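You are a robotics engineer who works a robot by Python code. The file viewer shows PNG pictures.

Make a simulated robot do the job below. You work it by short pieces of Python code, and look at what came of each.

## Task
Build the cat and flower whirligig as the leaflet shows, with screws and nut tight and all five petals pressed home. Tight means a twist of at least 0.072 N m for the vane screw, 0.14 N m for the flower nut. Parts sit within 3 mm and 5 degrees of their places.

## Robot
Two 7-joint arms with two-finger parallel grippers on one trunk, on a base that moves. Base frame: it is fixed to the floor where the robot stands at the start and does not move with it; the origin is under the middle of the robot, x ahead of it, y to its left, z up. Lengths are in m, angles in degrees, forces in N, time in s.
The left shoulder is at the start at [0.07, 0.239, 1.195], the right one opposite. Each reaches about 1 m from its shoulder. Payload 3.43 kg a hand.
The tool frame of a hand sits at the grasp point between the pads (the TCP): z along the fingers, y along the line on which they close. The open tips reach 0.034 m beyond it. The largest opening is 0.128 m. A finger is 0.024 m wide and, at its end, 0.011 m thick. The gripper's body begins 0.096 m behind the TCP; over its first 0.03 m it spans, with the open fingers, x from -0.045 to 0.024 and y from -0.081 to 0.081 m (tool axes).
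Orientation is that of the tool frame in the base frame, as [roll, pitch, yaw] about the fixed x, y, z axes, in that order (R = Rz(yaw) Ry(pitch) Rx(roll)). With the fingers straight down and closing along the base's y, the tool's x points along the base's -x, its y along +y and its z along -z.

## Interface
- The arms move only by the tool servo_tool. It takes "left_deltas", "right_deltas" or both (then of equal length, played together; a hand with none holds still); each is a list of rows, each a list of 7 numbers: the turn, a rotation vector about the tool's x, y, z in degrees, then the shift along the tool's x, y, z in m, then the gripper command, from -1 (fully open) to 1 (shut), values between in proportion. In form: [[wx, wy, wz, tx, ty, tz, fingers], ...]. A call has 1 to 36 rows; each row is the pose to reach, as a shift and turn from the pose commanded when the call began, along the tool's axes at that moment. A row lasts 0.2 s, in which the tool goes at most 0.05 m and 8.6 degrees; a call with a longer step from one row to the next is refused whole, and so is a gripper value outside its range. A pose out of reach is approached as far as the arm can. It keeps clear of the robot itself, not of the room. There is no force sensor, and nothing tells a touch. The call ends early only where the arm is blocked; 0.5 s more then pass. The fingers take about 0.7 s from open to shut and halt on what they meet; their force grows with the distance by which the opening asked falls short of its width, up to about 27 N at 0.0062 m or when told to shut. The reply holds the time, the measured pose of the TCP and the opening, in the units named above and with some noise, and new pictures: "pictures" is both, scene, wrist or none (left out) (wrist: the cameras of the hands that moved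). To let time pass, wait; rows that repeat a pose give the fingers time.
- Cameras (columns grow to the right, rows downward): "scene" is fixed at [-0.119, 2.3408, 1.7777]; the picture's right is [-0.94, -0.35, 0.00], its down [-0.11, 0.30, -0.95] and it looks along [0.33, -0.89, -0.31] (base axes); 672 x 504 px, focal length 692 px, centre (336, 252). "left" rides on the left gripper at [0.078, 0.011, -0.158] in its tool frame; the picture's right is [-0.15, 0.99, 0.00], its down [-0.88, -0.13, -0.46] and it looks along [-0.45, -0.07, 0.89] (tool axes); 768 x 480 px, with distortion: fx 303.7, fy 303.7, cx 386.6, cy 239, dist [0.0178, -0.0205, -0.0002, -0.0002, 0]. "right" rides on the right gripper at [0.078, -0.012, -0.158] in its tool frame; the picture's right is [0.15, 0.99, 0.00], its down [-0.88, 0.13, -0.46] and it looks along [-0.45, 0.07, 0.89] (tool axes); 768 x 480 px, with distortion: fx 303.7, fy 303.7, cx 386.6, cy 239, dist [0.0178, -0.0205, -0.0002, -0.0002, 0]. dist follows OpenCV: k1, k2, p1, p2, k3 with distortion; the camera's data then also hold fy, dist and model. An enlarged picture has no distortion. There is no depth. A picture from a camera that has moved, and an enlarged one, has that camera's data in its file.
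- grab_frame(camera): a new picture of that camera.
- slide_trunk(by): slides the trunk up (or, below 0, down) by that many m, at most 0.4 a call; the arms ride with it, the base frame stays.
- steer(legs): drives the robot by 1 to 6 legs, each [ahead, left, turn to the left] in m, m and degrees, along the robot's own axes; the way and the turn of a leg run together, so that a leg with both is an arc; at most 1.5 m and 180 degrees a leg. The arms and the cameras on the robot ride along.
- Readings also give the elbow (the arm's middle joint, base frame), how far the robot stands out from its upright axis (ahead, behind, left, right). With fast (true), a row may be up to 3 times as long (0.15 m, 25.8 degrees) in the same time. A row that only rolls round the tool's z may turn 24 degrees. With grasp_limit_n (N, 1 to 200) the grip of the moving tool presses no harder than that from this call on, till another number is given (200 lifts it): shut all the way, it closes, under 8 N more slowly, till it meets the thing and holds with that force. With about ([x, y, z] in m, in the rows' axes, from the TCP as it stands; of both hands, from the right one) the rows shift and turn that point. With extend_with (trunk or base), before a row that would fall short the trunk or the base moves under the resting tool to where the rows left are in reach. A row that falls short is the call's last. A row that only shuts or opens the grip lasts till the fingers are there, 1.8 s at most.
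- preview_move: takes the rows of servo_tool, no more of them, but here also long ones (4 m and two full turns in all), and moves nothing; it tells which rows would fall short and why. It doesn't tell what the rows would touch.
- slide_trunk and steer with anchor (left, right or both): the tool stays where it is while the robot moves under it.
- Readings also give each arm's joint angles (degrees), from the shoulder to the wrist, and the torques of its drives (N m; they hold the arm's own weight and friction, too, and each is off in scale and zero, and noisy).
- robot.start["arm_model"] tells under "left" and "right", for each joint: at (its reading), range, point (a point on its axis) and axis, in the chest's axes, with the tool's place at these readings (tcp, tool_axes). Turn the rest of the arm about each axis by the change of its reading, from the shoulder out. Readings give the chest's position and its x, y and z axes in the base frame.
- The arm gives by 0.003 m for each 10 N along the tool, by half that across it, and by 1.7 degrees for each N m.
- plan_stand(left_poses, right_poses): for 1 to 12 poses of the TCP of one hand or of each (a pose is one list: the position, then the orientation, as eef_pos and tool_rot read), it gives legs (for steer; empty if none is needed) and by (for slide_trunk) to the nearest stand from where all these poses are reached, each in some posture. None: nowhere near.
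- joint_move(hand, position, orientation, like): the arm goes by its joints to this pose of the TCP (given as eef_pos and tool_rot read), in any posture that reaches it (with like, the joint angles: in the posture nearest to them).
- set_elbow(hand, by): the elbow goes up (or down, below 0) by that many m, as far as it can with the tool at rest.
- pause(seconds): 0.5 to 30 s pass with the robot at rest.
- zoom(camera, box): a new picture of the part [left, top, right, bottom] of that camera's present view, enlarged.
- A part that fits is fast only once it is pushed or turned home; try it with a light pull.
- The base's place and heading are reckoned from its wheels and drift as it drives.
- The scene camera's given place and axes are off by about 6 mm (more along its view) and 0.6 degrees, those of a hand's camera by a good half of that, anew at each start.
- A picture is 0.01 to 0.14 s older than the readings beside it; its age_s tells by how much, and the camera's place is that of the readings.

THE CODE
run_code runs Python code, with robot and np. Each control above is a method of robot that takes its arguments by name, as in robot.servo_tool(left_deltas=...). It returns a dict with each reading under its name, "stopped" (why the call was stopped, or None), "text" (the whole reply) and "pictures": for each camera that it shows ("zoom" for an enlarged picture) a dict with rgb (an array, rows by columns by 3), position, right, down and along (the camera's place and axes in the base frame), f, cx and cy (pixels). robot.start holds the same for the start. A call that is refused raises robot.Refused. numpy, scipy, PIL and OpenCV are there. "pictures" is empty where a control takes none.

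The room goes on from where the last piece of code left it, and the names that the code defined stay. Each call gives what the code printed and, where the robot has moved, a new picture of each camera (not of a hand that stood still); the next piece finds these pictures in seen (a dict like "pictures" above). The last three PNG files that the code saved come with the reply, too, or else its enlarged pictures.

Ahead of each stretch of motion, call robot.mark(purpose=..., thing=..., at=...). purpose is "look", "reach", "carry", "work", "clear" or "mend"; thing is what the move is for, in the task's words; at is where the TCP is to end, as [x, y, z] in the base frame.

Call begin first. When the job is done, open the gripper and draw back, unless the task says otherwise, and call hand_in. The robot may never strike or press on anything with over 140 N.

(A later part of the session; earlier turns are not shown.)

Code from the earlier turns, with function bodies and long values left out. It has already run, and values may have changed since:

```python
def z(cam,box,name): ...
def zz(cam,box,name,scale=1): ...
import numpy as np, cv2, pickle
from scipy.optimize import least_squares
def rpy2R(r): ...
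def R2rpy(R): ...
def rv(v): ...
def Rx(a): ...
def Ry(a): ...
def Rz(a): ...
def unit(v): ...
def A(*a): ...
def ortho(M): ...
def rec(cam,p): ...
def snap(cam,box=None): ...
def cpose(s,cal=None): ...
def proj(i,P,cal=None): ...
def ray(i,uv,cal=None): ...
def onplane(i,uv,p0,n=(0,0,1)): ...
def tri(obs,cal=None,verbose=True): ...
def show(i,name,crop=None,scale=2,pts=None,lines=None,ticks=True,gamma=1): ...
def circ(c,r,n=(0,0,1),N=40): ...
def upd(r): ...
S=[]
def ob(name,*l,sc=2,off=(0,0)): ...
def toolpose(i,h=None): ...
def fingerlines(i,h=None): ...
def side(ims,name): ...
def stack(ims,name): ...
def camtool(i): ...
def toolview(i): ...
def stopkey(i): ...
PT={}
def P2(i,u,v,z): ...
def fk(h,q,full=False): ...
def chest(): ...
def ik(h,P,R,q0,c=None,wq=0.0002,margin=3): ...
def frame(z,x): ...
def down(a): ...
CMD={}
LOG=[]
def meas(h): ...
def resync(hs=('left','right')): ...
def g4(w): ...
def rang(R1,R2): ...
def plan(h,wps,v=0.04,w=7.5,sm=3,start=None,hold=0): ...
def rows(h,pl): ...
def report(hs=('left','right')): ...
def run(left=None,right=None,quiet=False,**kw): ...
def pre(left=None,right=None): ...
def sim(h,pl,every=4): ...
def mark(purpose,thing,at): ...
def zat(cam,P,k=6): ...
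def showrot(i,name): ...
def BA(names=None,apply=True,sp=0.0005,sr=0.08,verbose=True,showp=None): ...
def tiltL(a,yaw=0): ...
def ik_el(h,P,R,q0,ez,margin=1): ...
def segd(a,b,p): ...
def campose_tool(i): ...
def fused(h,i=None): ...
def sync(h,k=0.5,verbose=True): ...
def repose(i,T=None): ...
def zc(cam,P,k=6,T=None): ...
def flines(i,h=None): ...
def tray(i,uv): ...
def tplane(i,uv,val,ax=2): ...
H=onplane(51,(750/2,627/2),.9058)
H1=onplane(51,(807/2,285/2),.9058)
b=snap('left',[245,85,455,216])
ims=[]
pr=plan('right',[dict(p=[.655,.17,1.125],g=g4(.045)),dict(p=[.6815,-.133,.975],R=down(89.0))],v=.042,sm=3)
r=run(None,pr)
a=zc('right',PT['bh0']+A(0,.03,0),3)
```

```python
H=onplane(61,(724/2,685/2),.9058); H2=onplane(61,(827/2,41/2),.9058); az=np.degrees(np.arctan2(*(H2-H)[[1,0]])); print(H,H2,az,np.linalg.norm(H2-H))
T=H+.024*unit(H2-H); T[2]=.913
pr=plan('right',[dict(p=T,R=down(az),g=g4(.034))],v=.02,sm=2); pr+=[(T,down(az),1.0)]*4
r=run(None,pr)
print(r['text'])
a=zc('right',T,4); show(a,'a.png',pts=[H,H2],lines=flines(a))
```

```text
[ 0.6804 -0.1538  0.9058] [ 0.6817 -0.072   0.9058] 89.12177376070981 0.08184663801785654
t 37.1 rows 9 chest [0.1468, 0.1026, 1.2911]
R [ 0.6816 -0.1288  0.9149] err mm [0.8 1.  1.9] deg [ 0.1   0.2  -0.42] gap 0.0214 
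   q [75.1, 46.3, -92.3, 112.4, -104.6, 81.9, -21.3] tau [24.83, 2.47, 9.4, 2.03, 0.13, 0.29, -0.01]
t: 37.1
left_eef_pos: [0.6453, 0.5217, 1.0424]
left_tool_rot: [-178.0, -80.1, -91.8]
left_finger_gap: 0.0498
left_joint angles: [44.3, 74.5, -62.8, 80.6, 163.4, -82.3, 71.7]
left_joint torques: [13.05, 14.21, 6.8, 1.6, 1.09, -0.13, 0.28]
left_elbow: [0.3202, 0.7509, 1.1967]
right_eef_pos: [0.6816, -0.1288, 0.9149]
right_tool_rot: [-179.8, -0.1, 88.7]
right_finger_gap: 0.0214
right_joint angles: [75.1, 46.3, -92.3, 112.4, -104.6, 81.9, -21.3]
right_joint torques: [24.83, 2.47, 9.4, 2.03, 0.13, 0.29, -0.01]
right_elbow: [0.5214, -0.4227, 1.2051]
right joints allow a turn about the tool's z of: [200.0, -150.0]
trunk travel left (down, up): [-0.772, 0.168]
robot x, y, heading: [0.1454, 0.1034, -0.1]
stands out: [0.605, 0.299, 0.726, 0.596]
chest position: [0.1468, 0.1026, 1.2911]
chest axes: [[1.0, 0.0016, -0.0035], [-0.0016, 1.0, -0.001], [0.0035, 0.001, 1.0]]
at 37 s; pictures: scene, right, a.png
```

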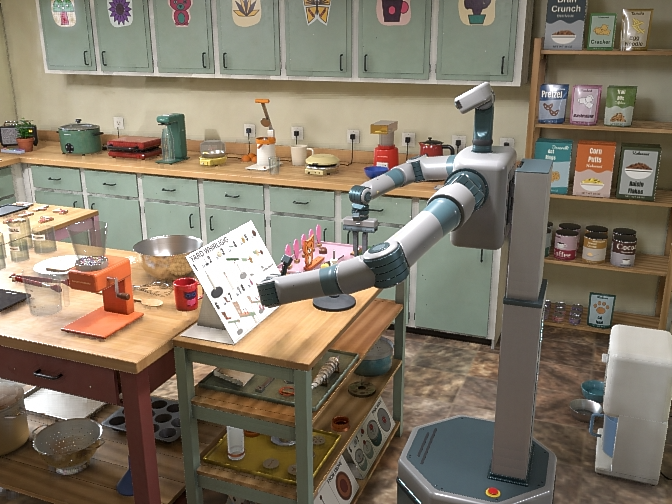

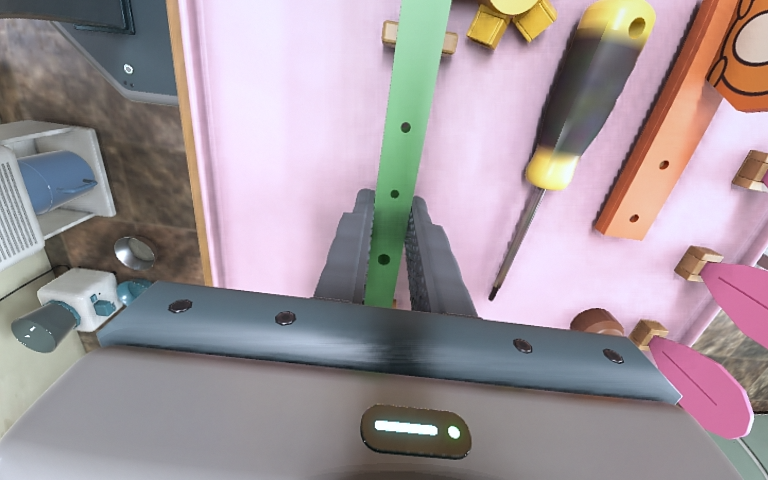

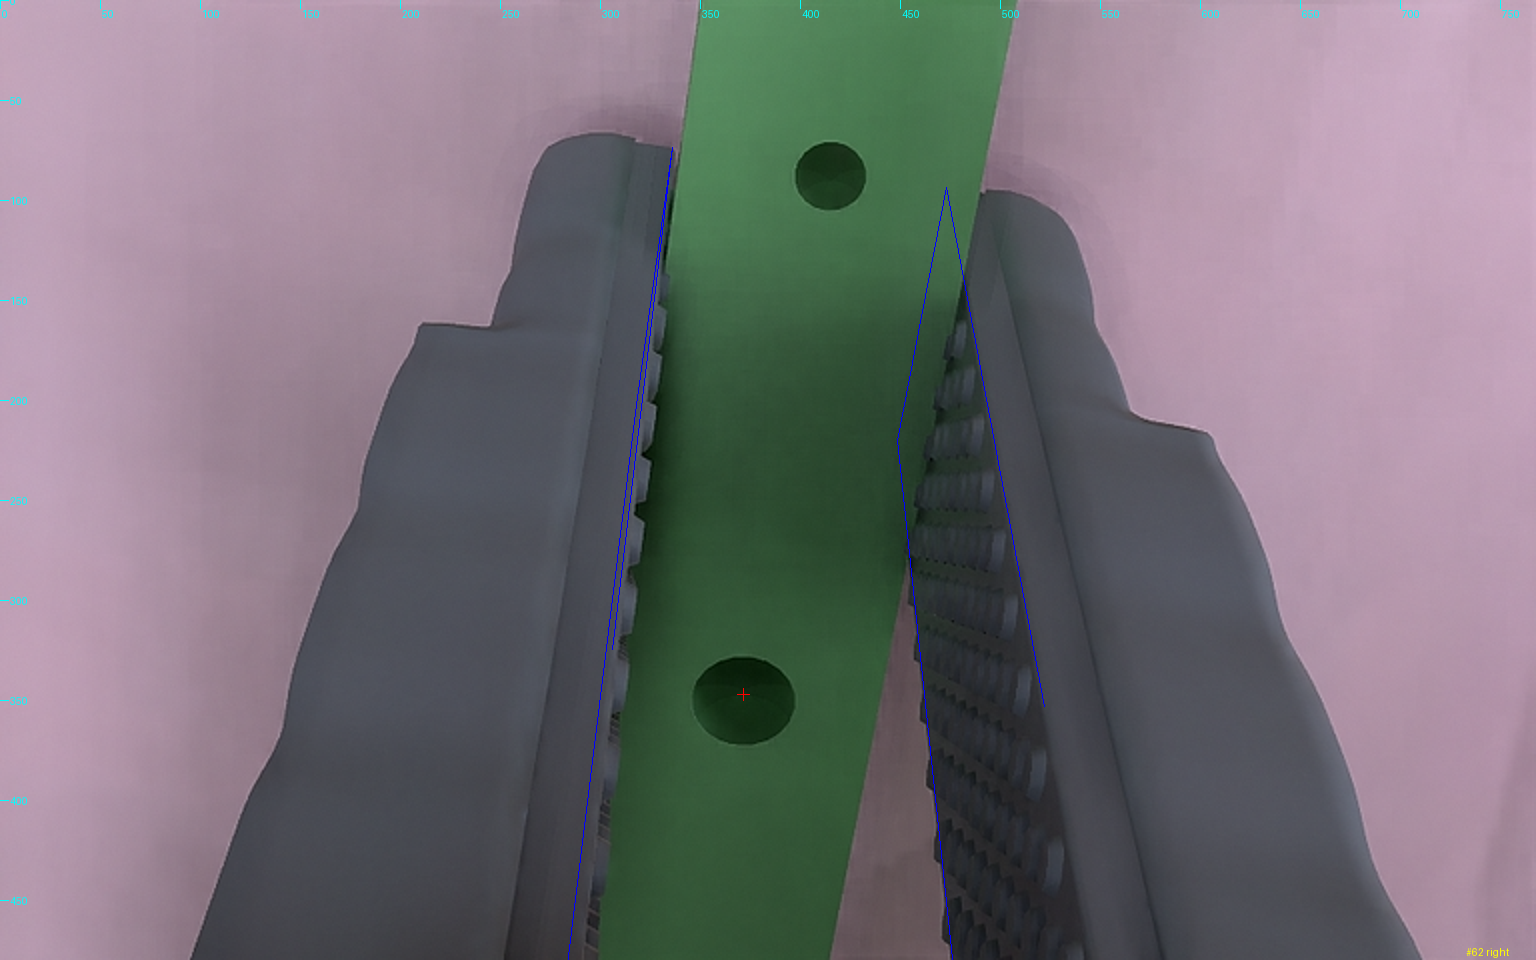

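```python
p,R=CMD['right']
mark('carry','beam',[.6455,.291,1.068])
r=run(None,plan('right',[dict(p=p+A(0,0,.02),v=.007)],sm=1.5))
a=repose(snap('right',[300,110,492,280])); show(a,'a.png')
b=snap('left',[330,95,458,175]); show(b,'b.png')
```

```text
t 38.5 rows 5 chest [0.1468, 0.1026, 1.2911]
R [ 0.6806 -0.1282  0.9324] err mm [-0.2  1.6 -0.6] deg [ 0.    0.2  -0.42] gap 0.0214 
   q [76.5, 46.8, -91.4, 113.5, -102.9, 83.4, -21.0] tau [25.02, 2.83, 9.13, 2.56, 0.18, 0.37, -0.02]
at 38 s; pictures: scene, right, a.png, b.png
```

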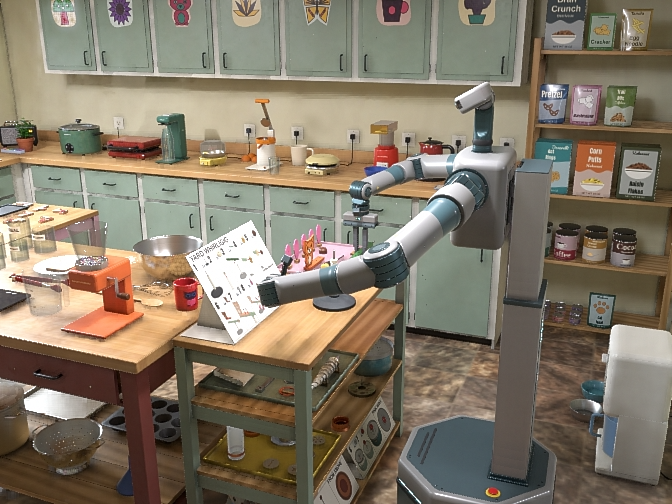

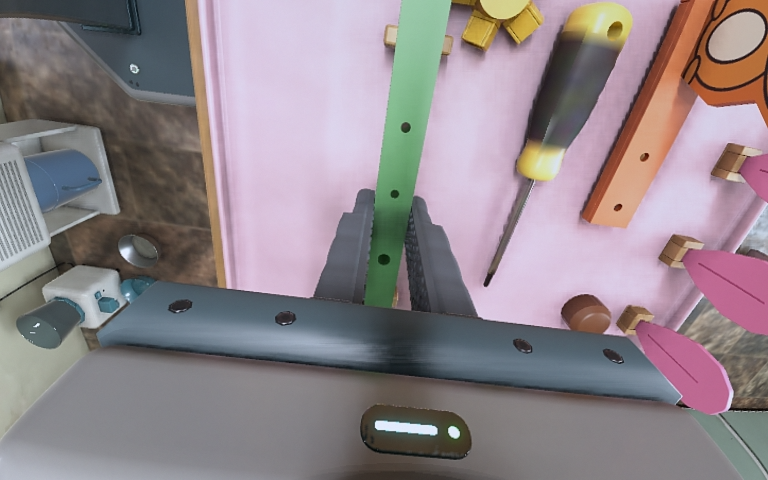

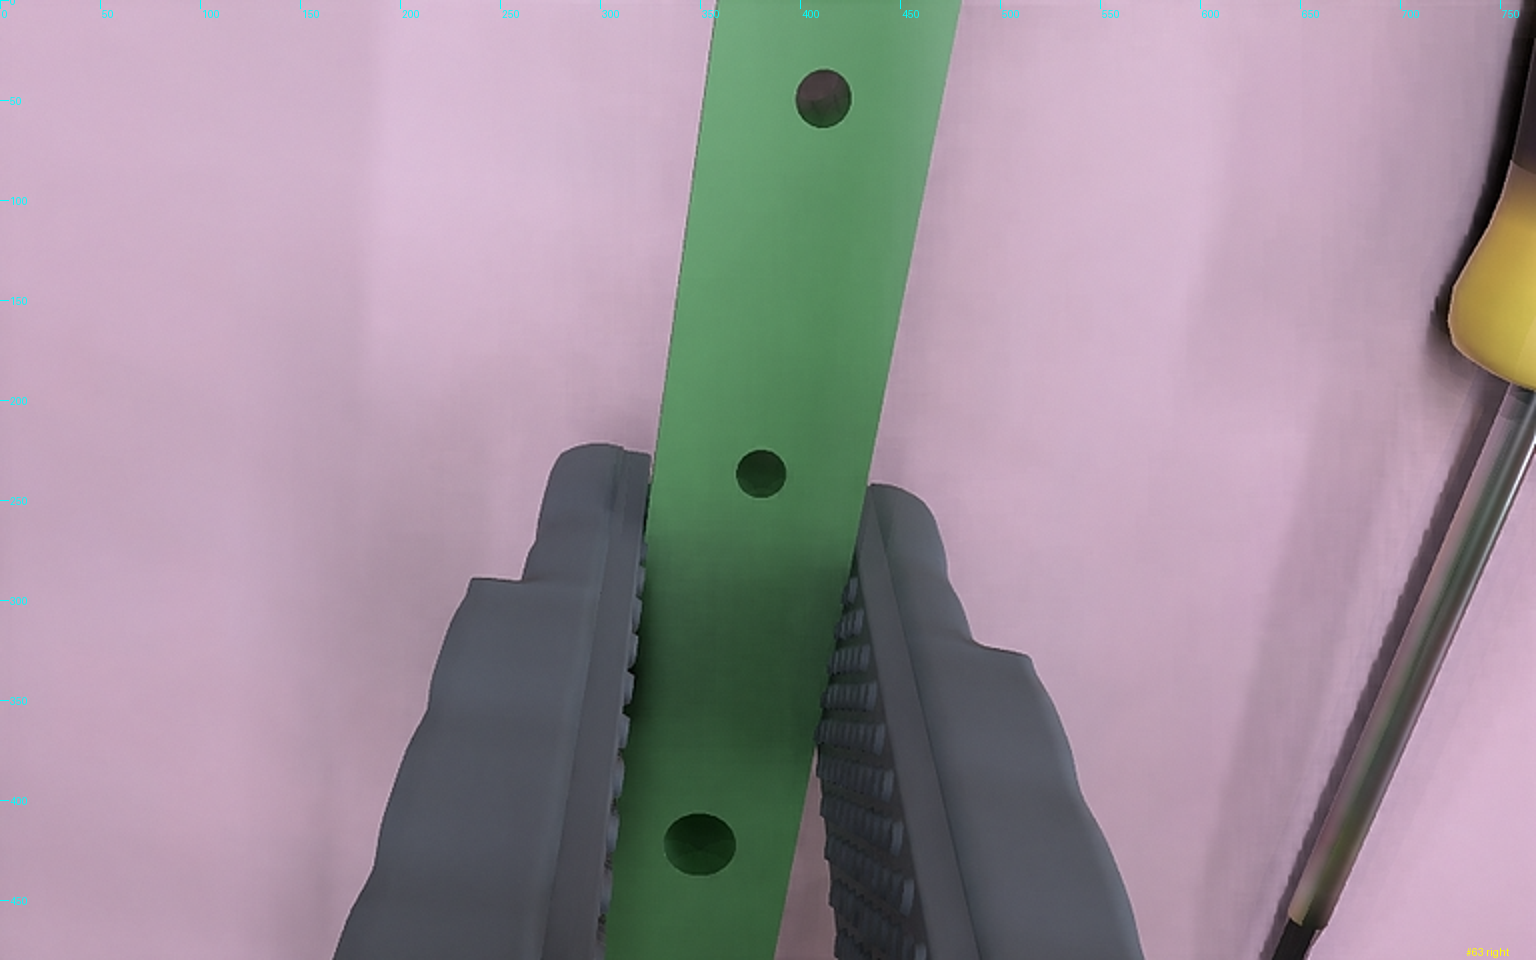

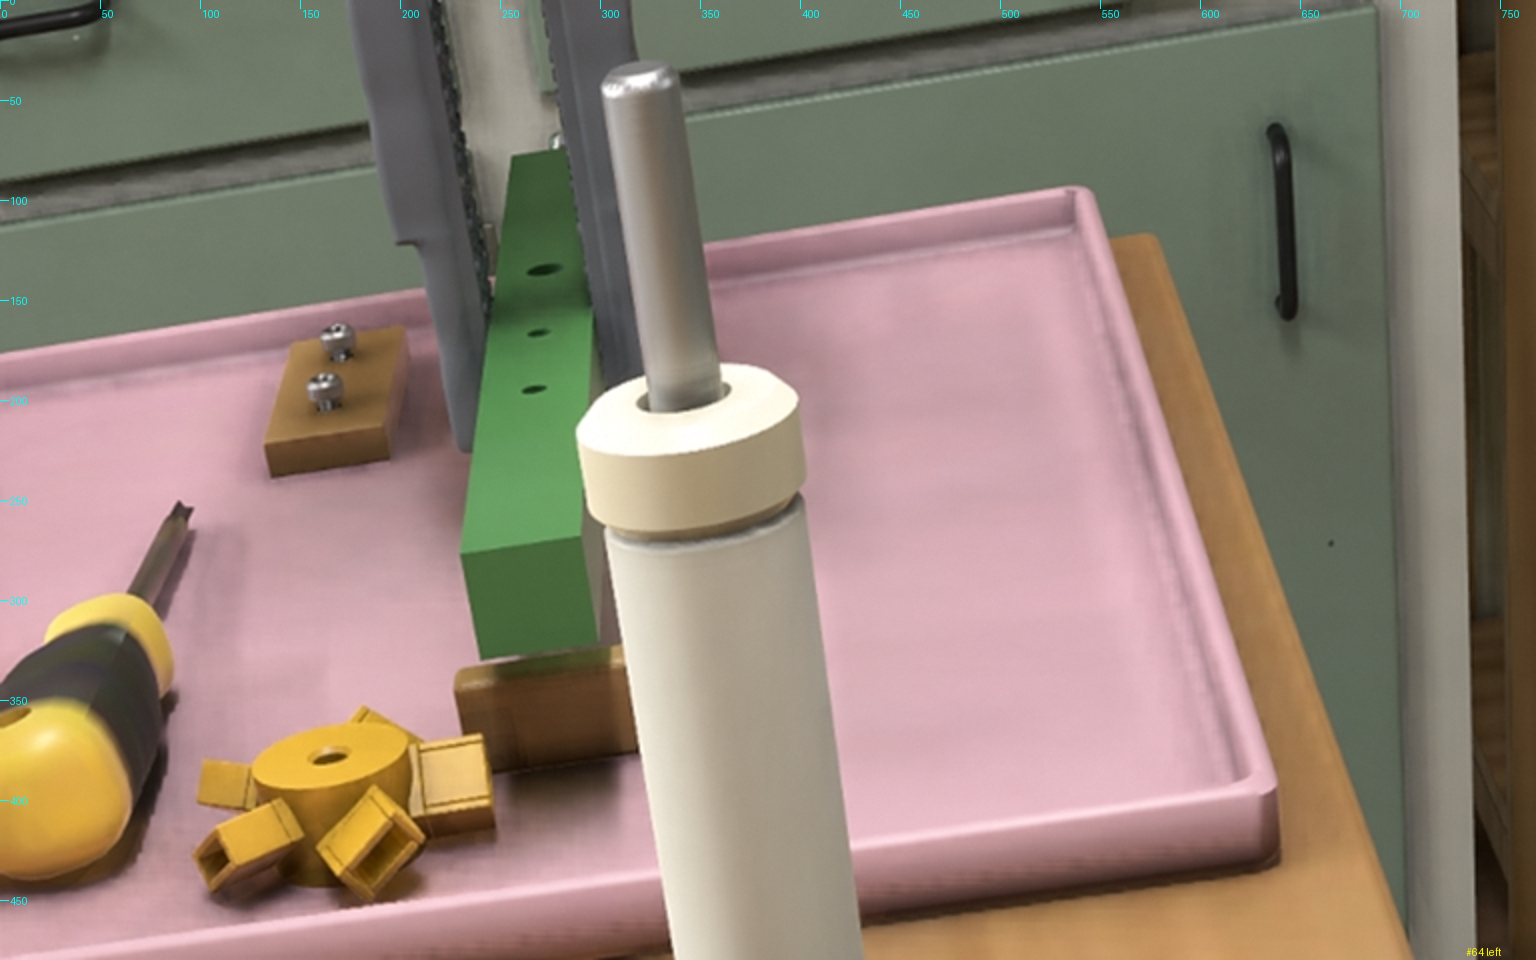

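```python
for zt_ in(.006,.008,.010):
    hs=[tplane(63,(u/2,v/2),zt_) for u,v in((700,844),(761,473),(824,98))]; print(zt_,hs[0],np.linalg.norm(hs[1]-hs[0]),np.linalg.norm(hs[2]-hs[0]),hs[2])
bh_t=tplane(63,(700/2,844/2),.008)
sync('right',.5)
p,R=CMD['right']
T=A(.6455,.2667,0)-down(90)@bh_t; T[2]=1.112; print(T)
pr=plan('right',[dict(p=p+A(0,0,.03),v=.02),dict(p=[.66,.04,1.12],R=down(90)),dict(p=T)],v=.036,sm=3)
r=run(None,pr)
sync('right',.6)
a=zc('right',PT['pin'],2); show(a,'a.png',lines=[circ([.6455,.267,.874],.0745)])
c=zc('scene',PT['pin'],6); show(c,'c.png',crop=[236,140,436,290],scale=6)
b=zc('left',PT['pin'],4); show(b,'b.png')
```

```text
0.006 [-0.0237 -0.      0.006 ] 0.044398338012423134 0.0808515212406023 [ 0.0571 -0.0004  0.006 ]
0.008 [-0.0249  0.0001  0.008 ] 0.04492941630929854 0.08181864050953143 [ 0.0569 -0.0002  0.008 ]
0.01 [-0.0261  0.0003  0.01  ] 0.045460494606173914 0.08278575977846056 [ 0.0566 -0.0001  0.01  ]
sync right [-0.28  0.33 -0.78] [-0.03  0.23 -0.36]
[0.6454 0.2916 1.112 ]
t 42.8 rows 19 chest [0.1466, 0.1055, 1.2951]
R [0.6453 0.2927 1.1117] err mm [-0.1  1.1 -0.3] deg [-0.1 -0.2  0. ] gap 0.0214 
   q [93.5, -7.7, -85.3, 86.2, -87.1, 94.4, 4.2] tau [27.17, 0.22, 9.05, -0.46, -0.01, 0.26, 0.03]
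sync right [ 0.2   0.95 -0.11] [-0.11 -0.13  0.07]
at 43 s; pictures: scene, right, a.png, c.png, b.png
```

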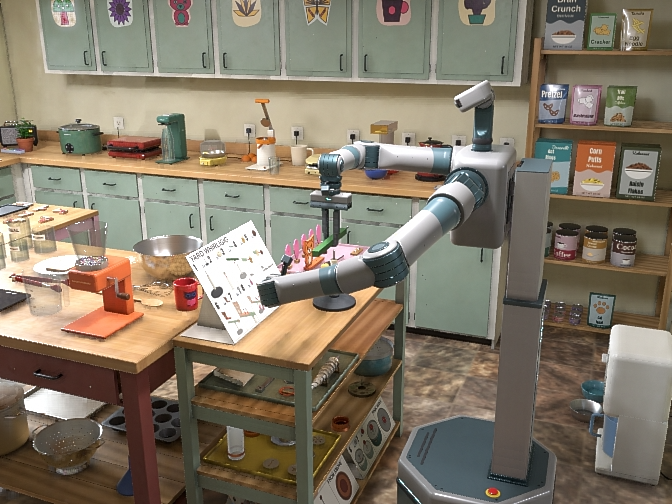

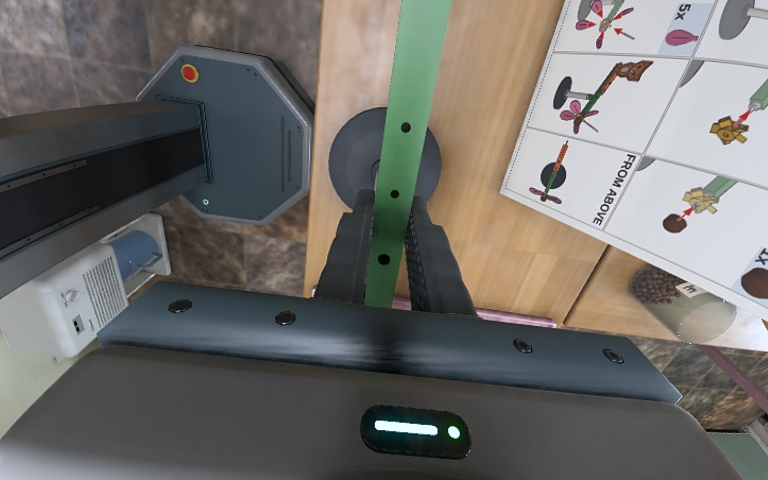

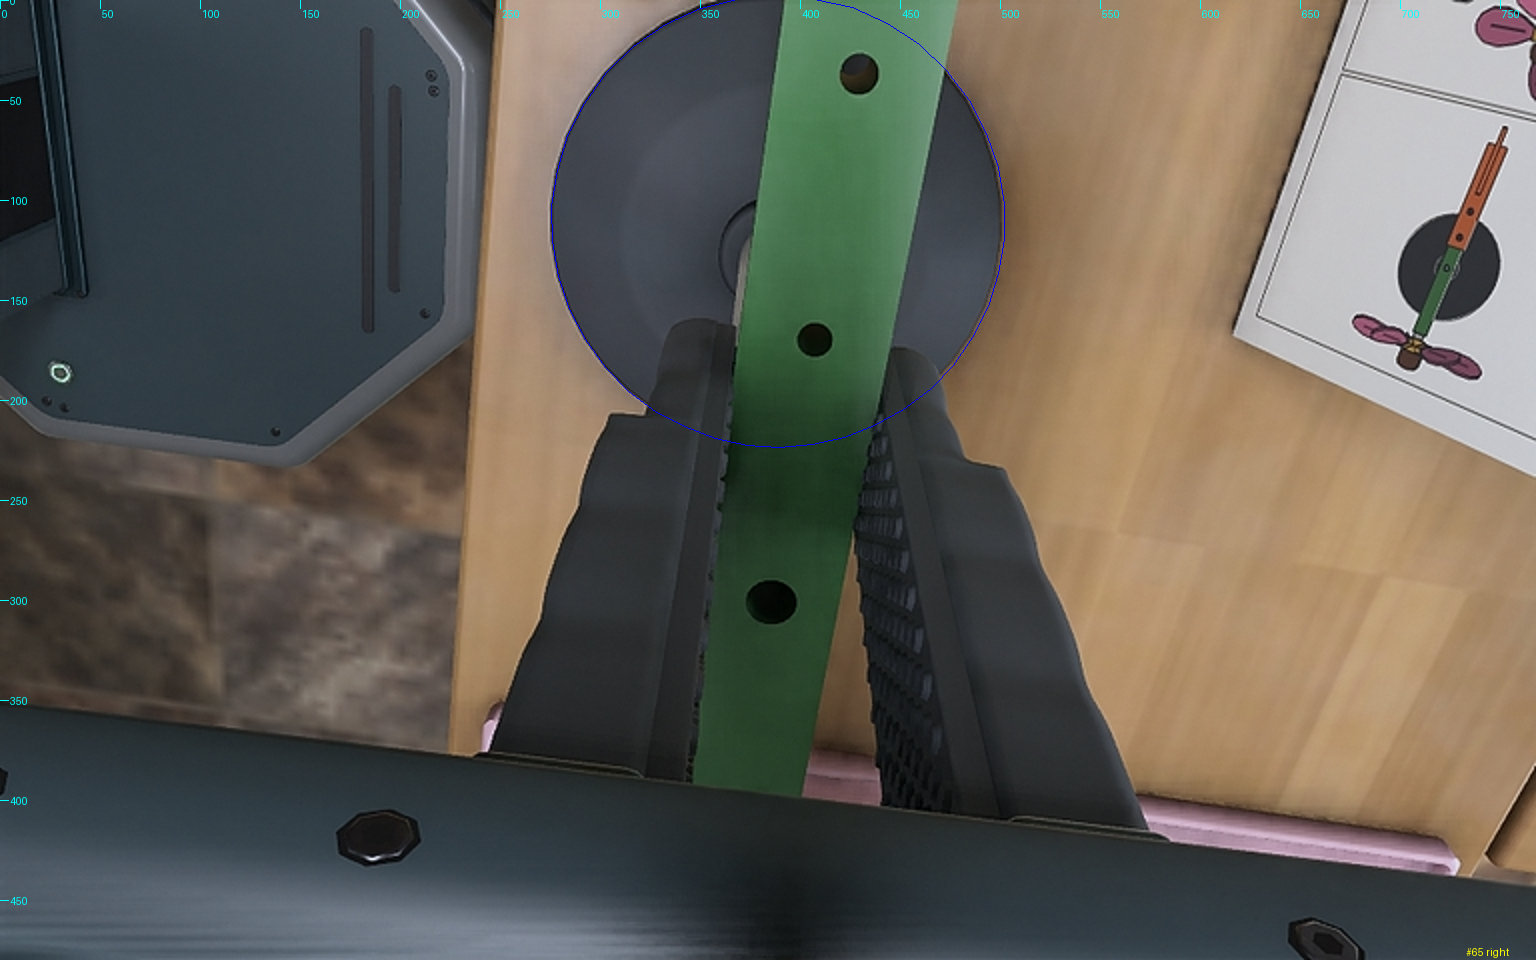

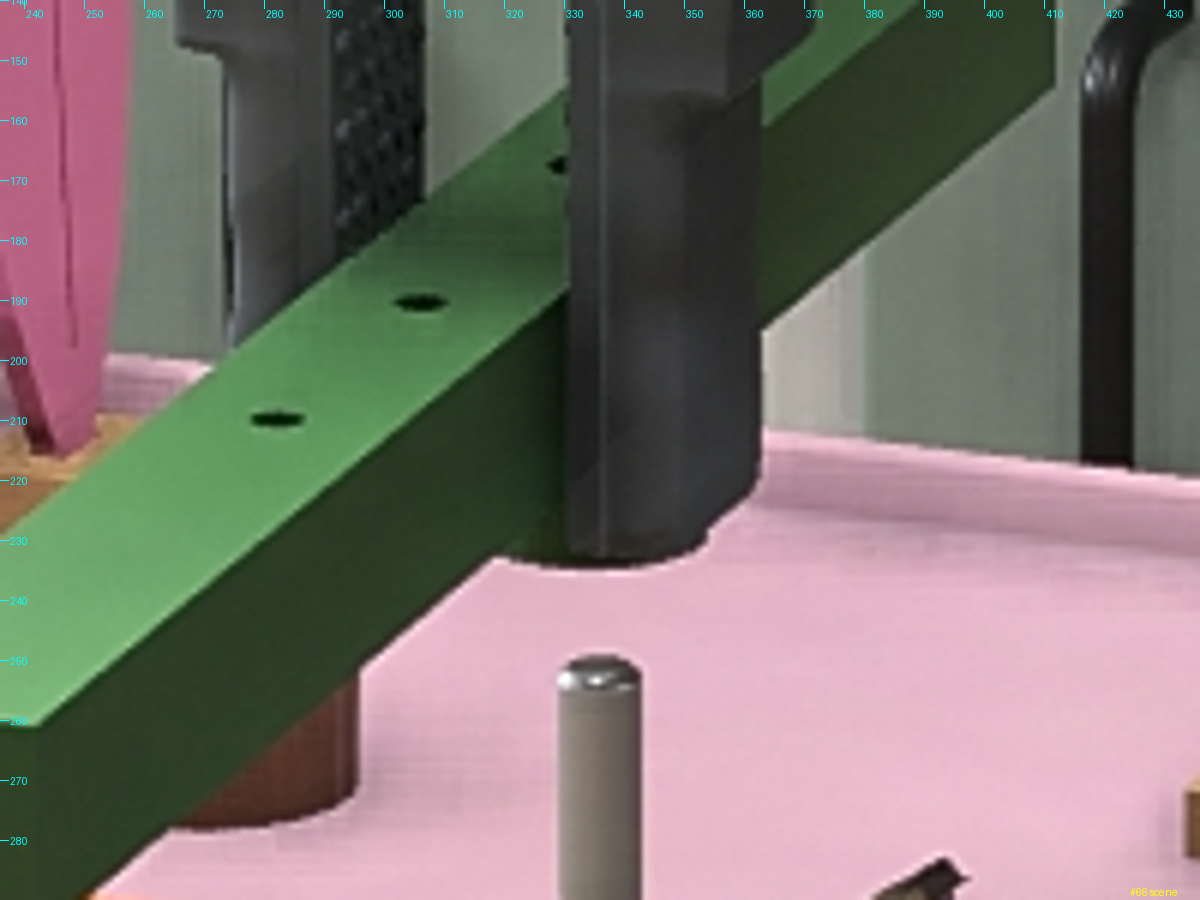

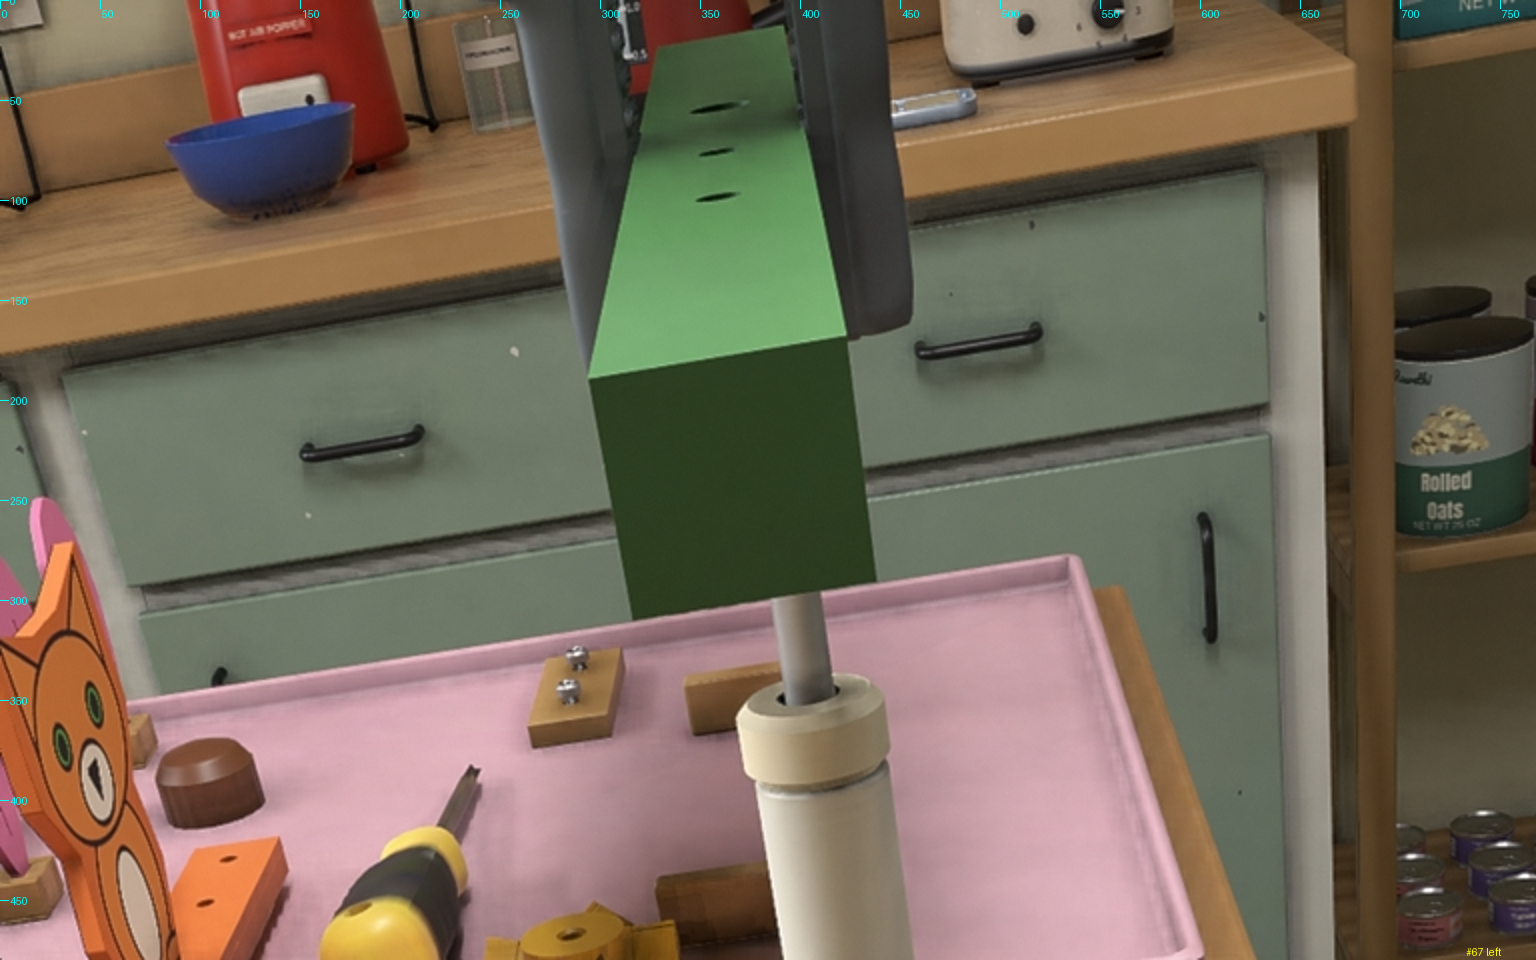

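```python
h1=tri([(66,(306.0,190.3)),(67,(716/2,152/2))]); h2=tri([(66,(282.2,209.8)),(67,(717/2,197/2))])
print(h1-h2)
# intersect with known heights
zb=1.104
def lat(i,uv,P):
    "offset of point P from the vertical plane through ray uv (positive to picture right)"
    o,d=ray(i,uv); n=unit(np.cross(d,[0,0,1])); return n,(np.array(o)-P)@n
P0=A(.6455,.2667,1.05)
n1,pl_=lat(67,(797/2,598/2),P0); _,pl2=lat(67,(809/2,695/2),P0); _,hl=lat(67,(716/2,107/2),P0)
print('left',n1,pl_*1e3,pl2*1e3,'hole',hl*1e3)
n2,ps=lat(66,(335.9,270),P0); _,a1=lat(66,(306.0,190.3),P0+A(0,.045,0)); _,a2=lat(66,(282.2,209.8),P0+A(0,.082,0)); _,a0=lat(66,(326.9+7.4,167.3),P0)
print('scene',n2,ps*1e3,'holes',a0*1e3,a1*1e3,a2*1e3)
def fitcirc(i,z,c0,r0,thr=None,rng=(0,360),w=0.003,N=180,sign=1):
    "fit a circle edge (dark inside, bright outside if sign=1) on plane z"
    from scipy.ndimage import map_coordinates,gaussian_filter
    g=gaussian_filter(S[i]['rgb'].astype(float).mean(2),0.7); pts=[]
    for lo,hi in np.atleast_2d(rng):
      for a in np.radians(np.linspace(lo,hi,int(N*(hi-lo)/360)+2)):
        rr=np.linspace(r0-w,r0+w,81); P=np.stack([c0[0]+rr*np.cos(a),c0[1]+rr*np.sin(a),np.full(81,z)],1); uv=proj(i,P)
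        if uv.min()<2 or uv[:,0].max()>g.shape[1]-3 or uv[:,1].max()>g.shape[0]-3: continue
        v=map_coordinates(g,[uv[:,1]-.5,uv[:,0]-.5],order=1); d=np.gradient(v)*sign if sign else np.abs(np.gradient(v)); k=np.argmax(d)
        m=np.clip(d-d[k]*.6,0,None)*(abs(np.arange(81)-k)<12); pts.append((P[:,:2]*m[:,None]).sum(0)/m.sum())
    pts=np.array(pts); s=least_squares(lambda x:np.linalg.norm(pts-x[:2],axis=1)-x[2],[c0[0],c0[1],r0],loss='soft_l1',f_scale=.0001)
    return s.x,np.std(s.fun)
j=zc('right',[.6455,.267,.874],3)
for i in(j,56,50): print(i,fitcirc(i,.872,[.6455,.267],.0745,rng=[(-35,45),(135,215)]))
```

```text
[0.6463 0.3111 1.1047] miss mm [0.6 0.6]
  [0.646  0.3483 1.1046] miss mm [0.56 0.56]
[ 0.0004 -0.0372  0.0001]
left [-0.9997 -0.0233  0.    ] -0.358102945511149 -0.7330635140573523 hole -1.4884953935146301
scene [-0.9373 -0.3485  0.    ] 0.16124009972407186 holes -0.46341536034236236 -0.3044117252458681 -0.05126304710849971
68 (array([0.6448, 0.2668, 0.0745]), np.float64(0.0003495287088014257))
56 (array([0.6446, 0.2668, 0.0747]), np.float64(0.00010350545207011316))
50 (array([0.6453, 0.2675, 0.0743]), np.float64(0.00010636344029989267))
at 43 s; pictures: 157_zoom.png
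```

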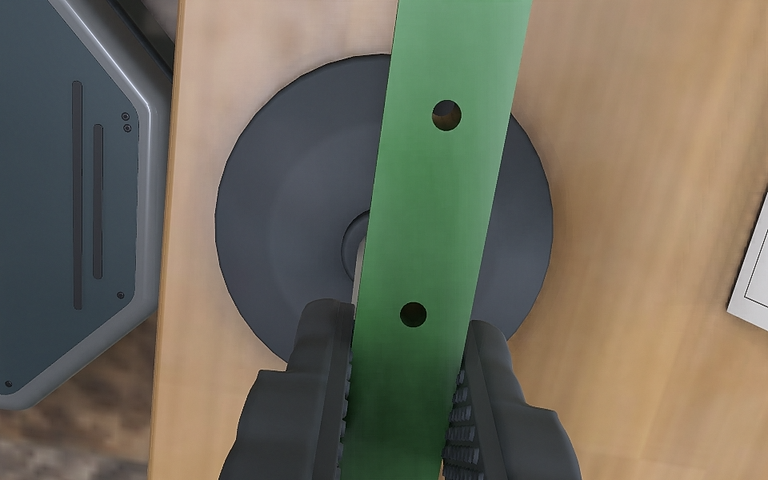

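```python
p,R=CMD['right']
q=p+A(-.0007,-.0001,0)
r=run(None,plan('right',[dict(p=q+A(0,0,-.009),R=down(90),v=.006),dict(p=q+A(0,0,-.018),v=.003)],sm=1.5))
c=zc('scene',PT['pin'],6); show(c,'c.png',crop=[236,160,436,310],scale=6)
a=repose(snap('right',[300,110,492,280])); show(a,'a.png')
```

```text
t 44.4 rows 7 chest [0.1463, 0.1053, 1.2951]
R [0.6448 0.2921 1.0948] err mm [ 0.  -0.   0.9] deg [-0.2 -0.1 -0.1] gap 0.0214 
   q [92.2, -7.7, -86.5, 86.5, -88.3, 93.3, 4.3] tau [27.72, -0.49, 8.85, -0.57, -0.01, -0.03, -0.01]
at 44 s; pictures: scene, right, c.png, a.png
```

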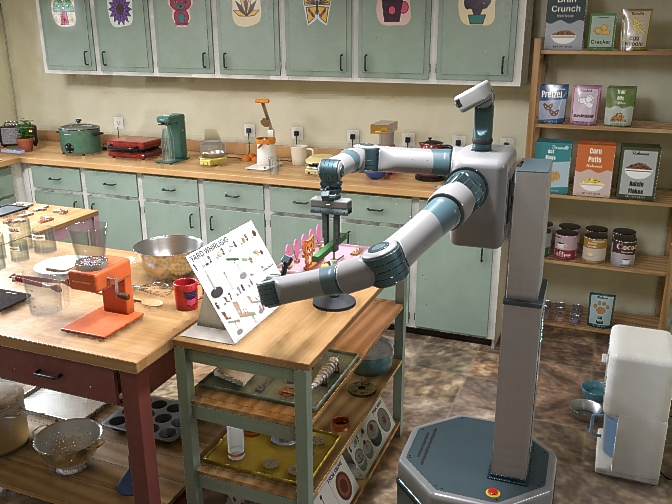

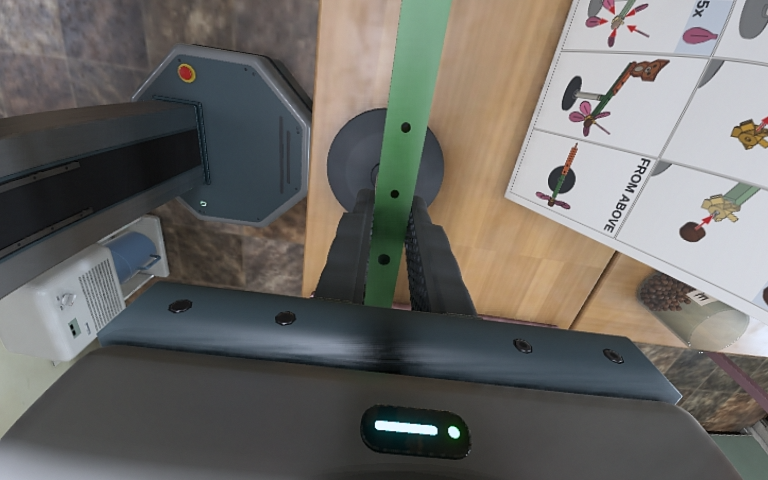

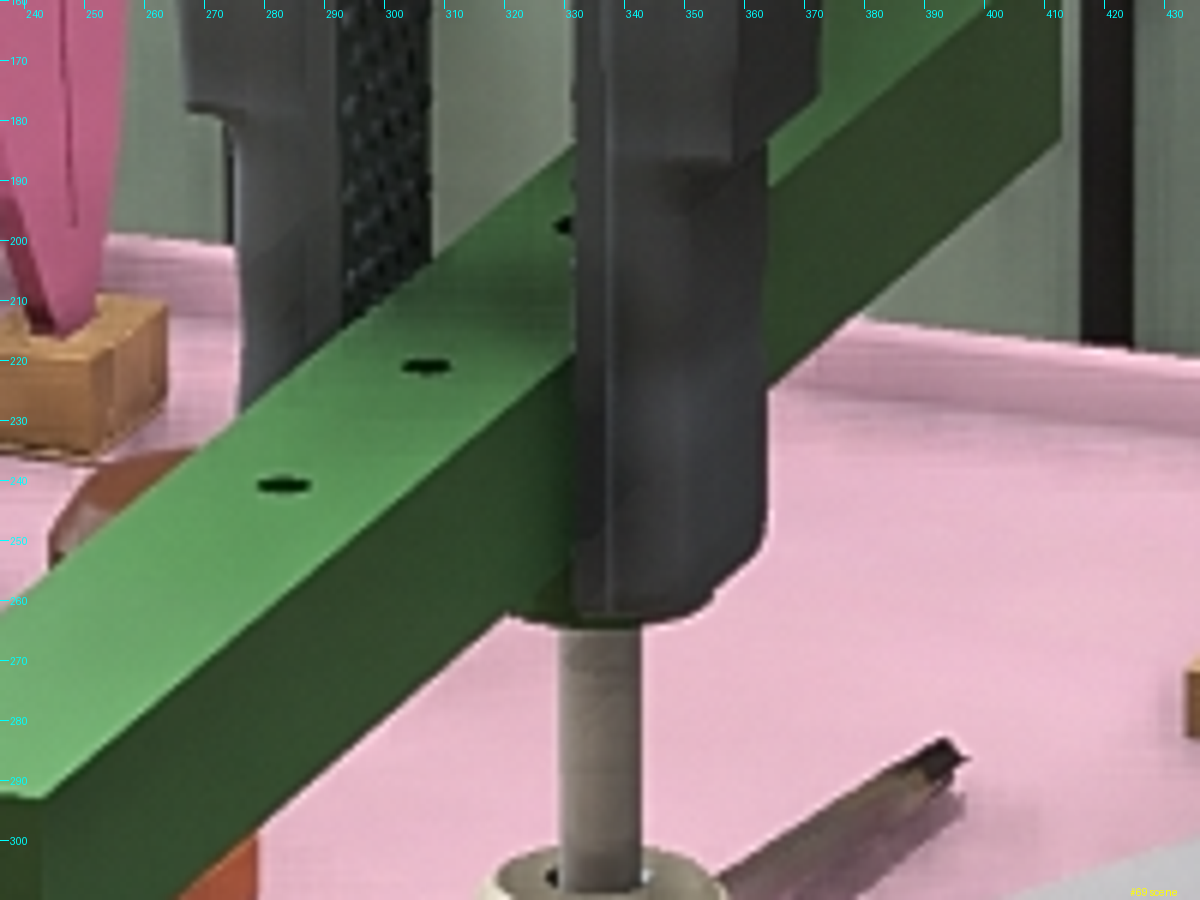

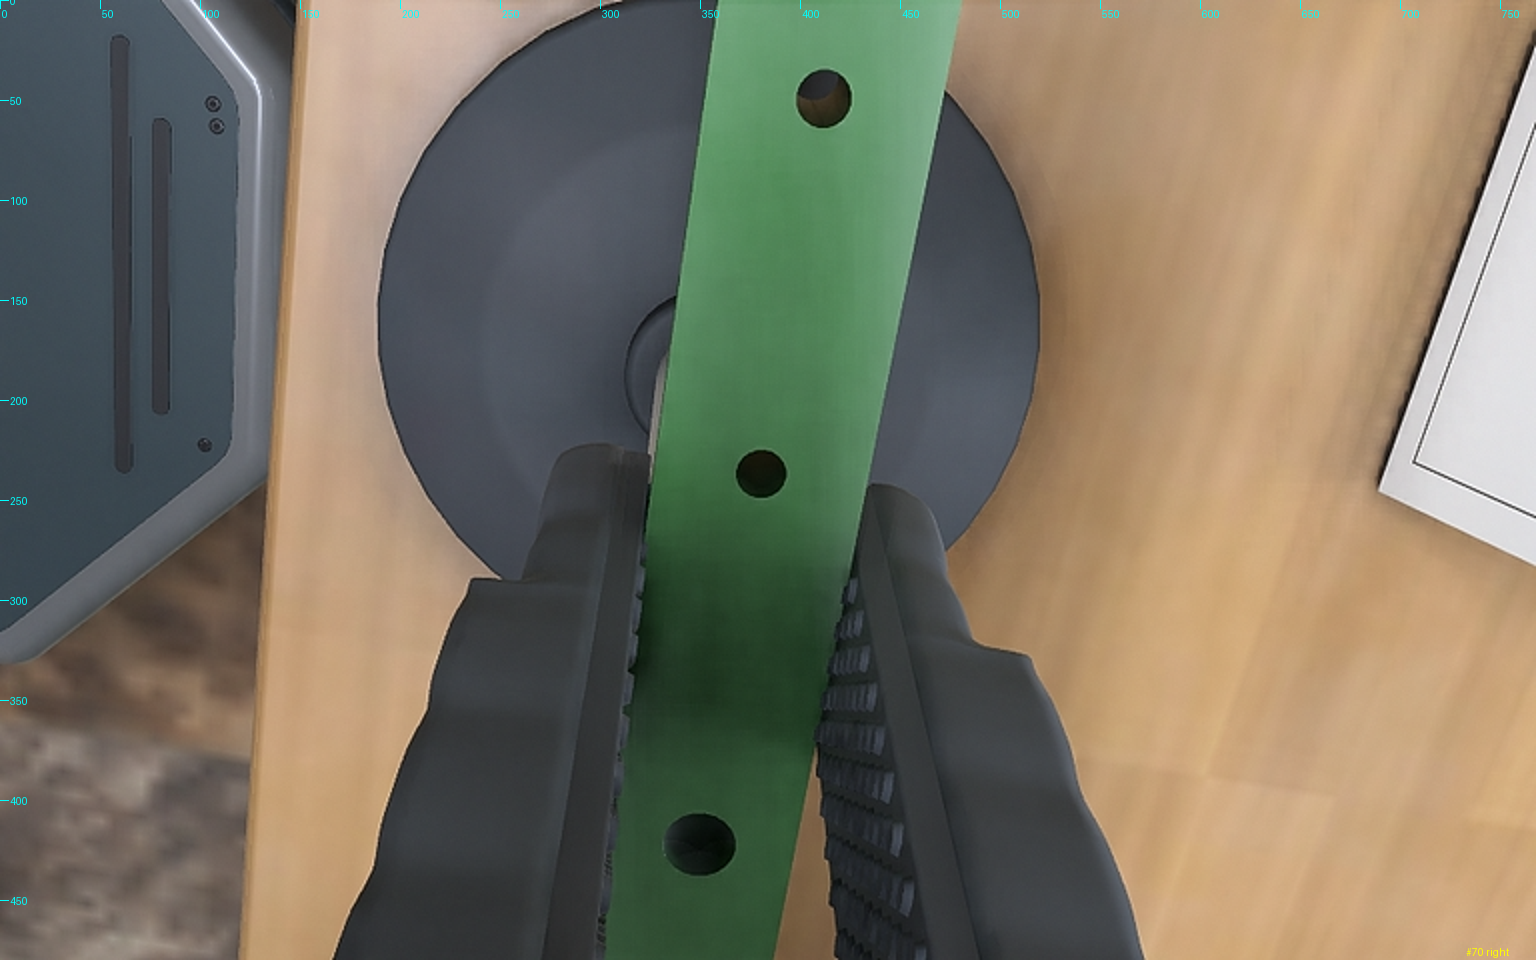

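```python
p,R=CMD['right']
r=run(None,plan('right',[dict(p=p+A(0,0,-.0275),v=.008)],sm=2))
c=zc('scene',PT['pin'],6); show(c,'c.png',crop=[236,190,436,340],scale=6)
sync('left',1)
b=zc('left',[.6455,.40,1.05],3); show(b,'b.png',lines=flines(b))
```

```text
t 46.0 rows 6 chest [0.1466, 0.1051, 1.2951]
R [0.645  0.2937 1.0658] err mm [ 0.2  1.6 -0.6] deg [-0.2 -0.2  0. ] gap 0.0214 
   q [90.1, -7.6, -88.5, 86.8, -90.4, 91.6, 4.5] tau [27.03, -1.51, 9.77, 0.1, 0.31, -0.19, 0.0]
sync left [-1.25  0.17 -1.14] [0.01 0.05 0.02]
at 46 s; pictures: scene, right, c.png, b.png
```

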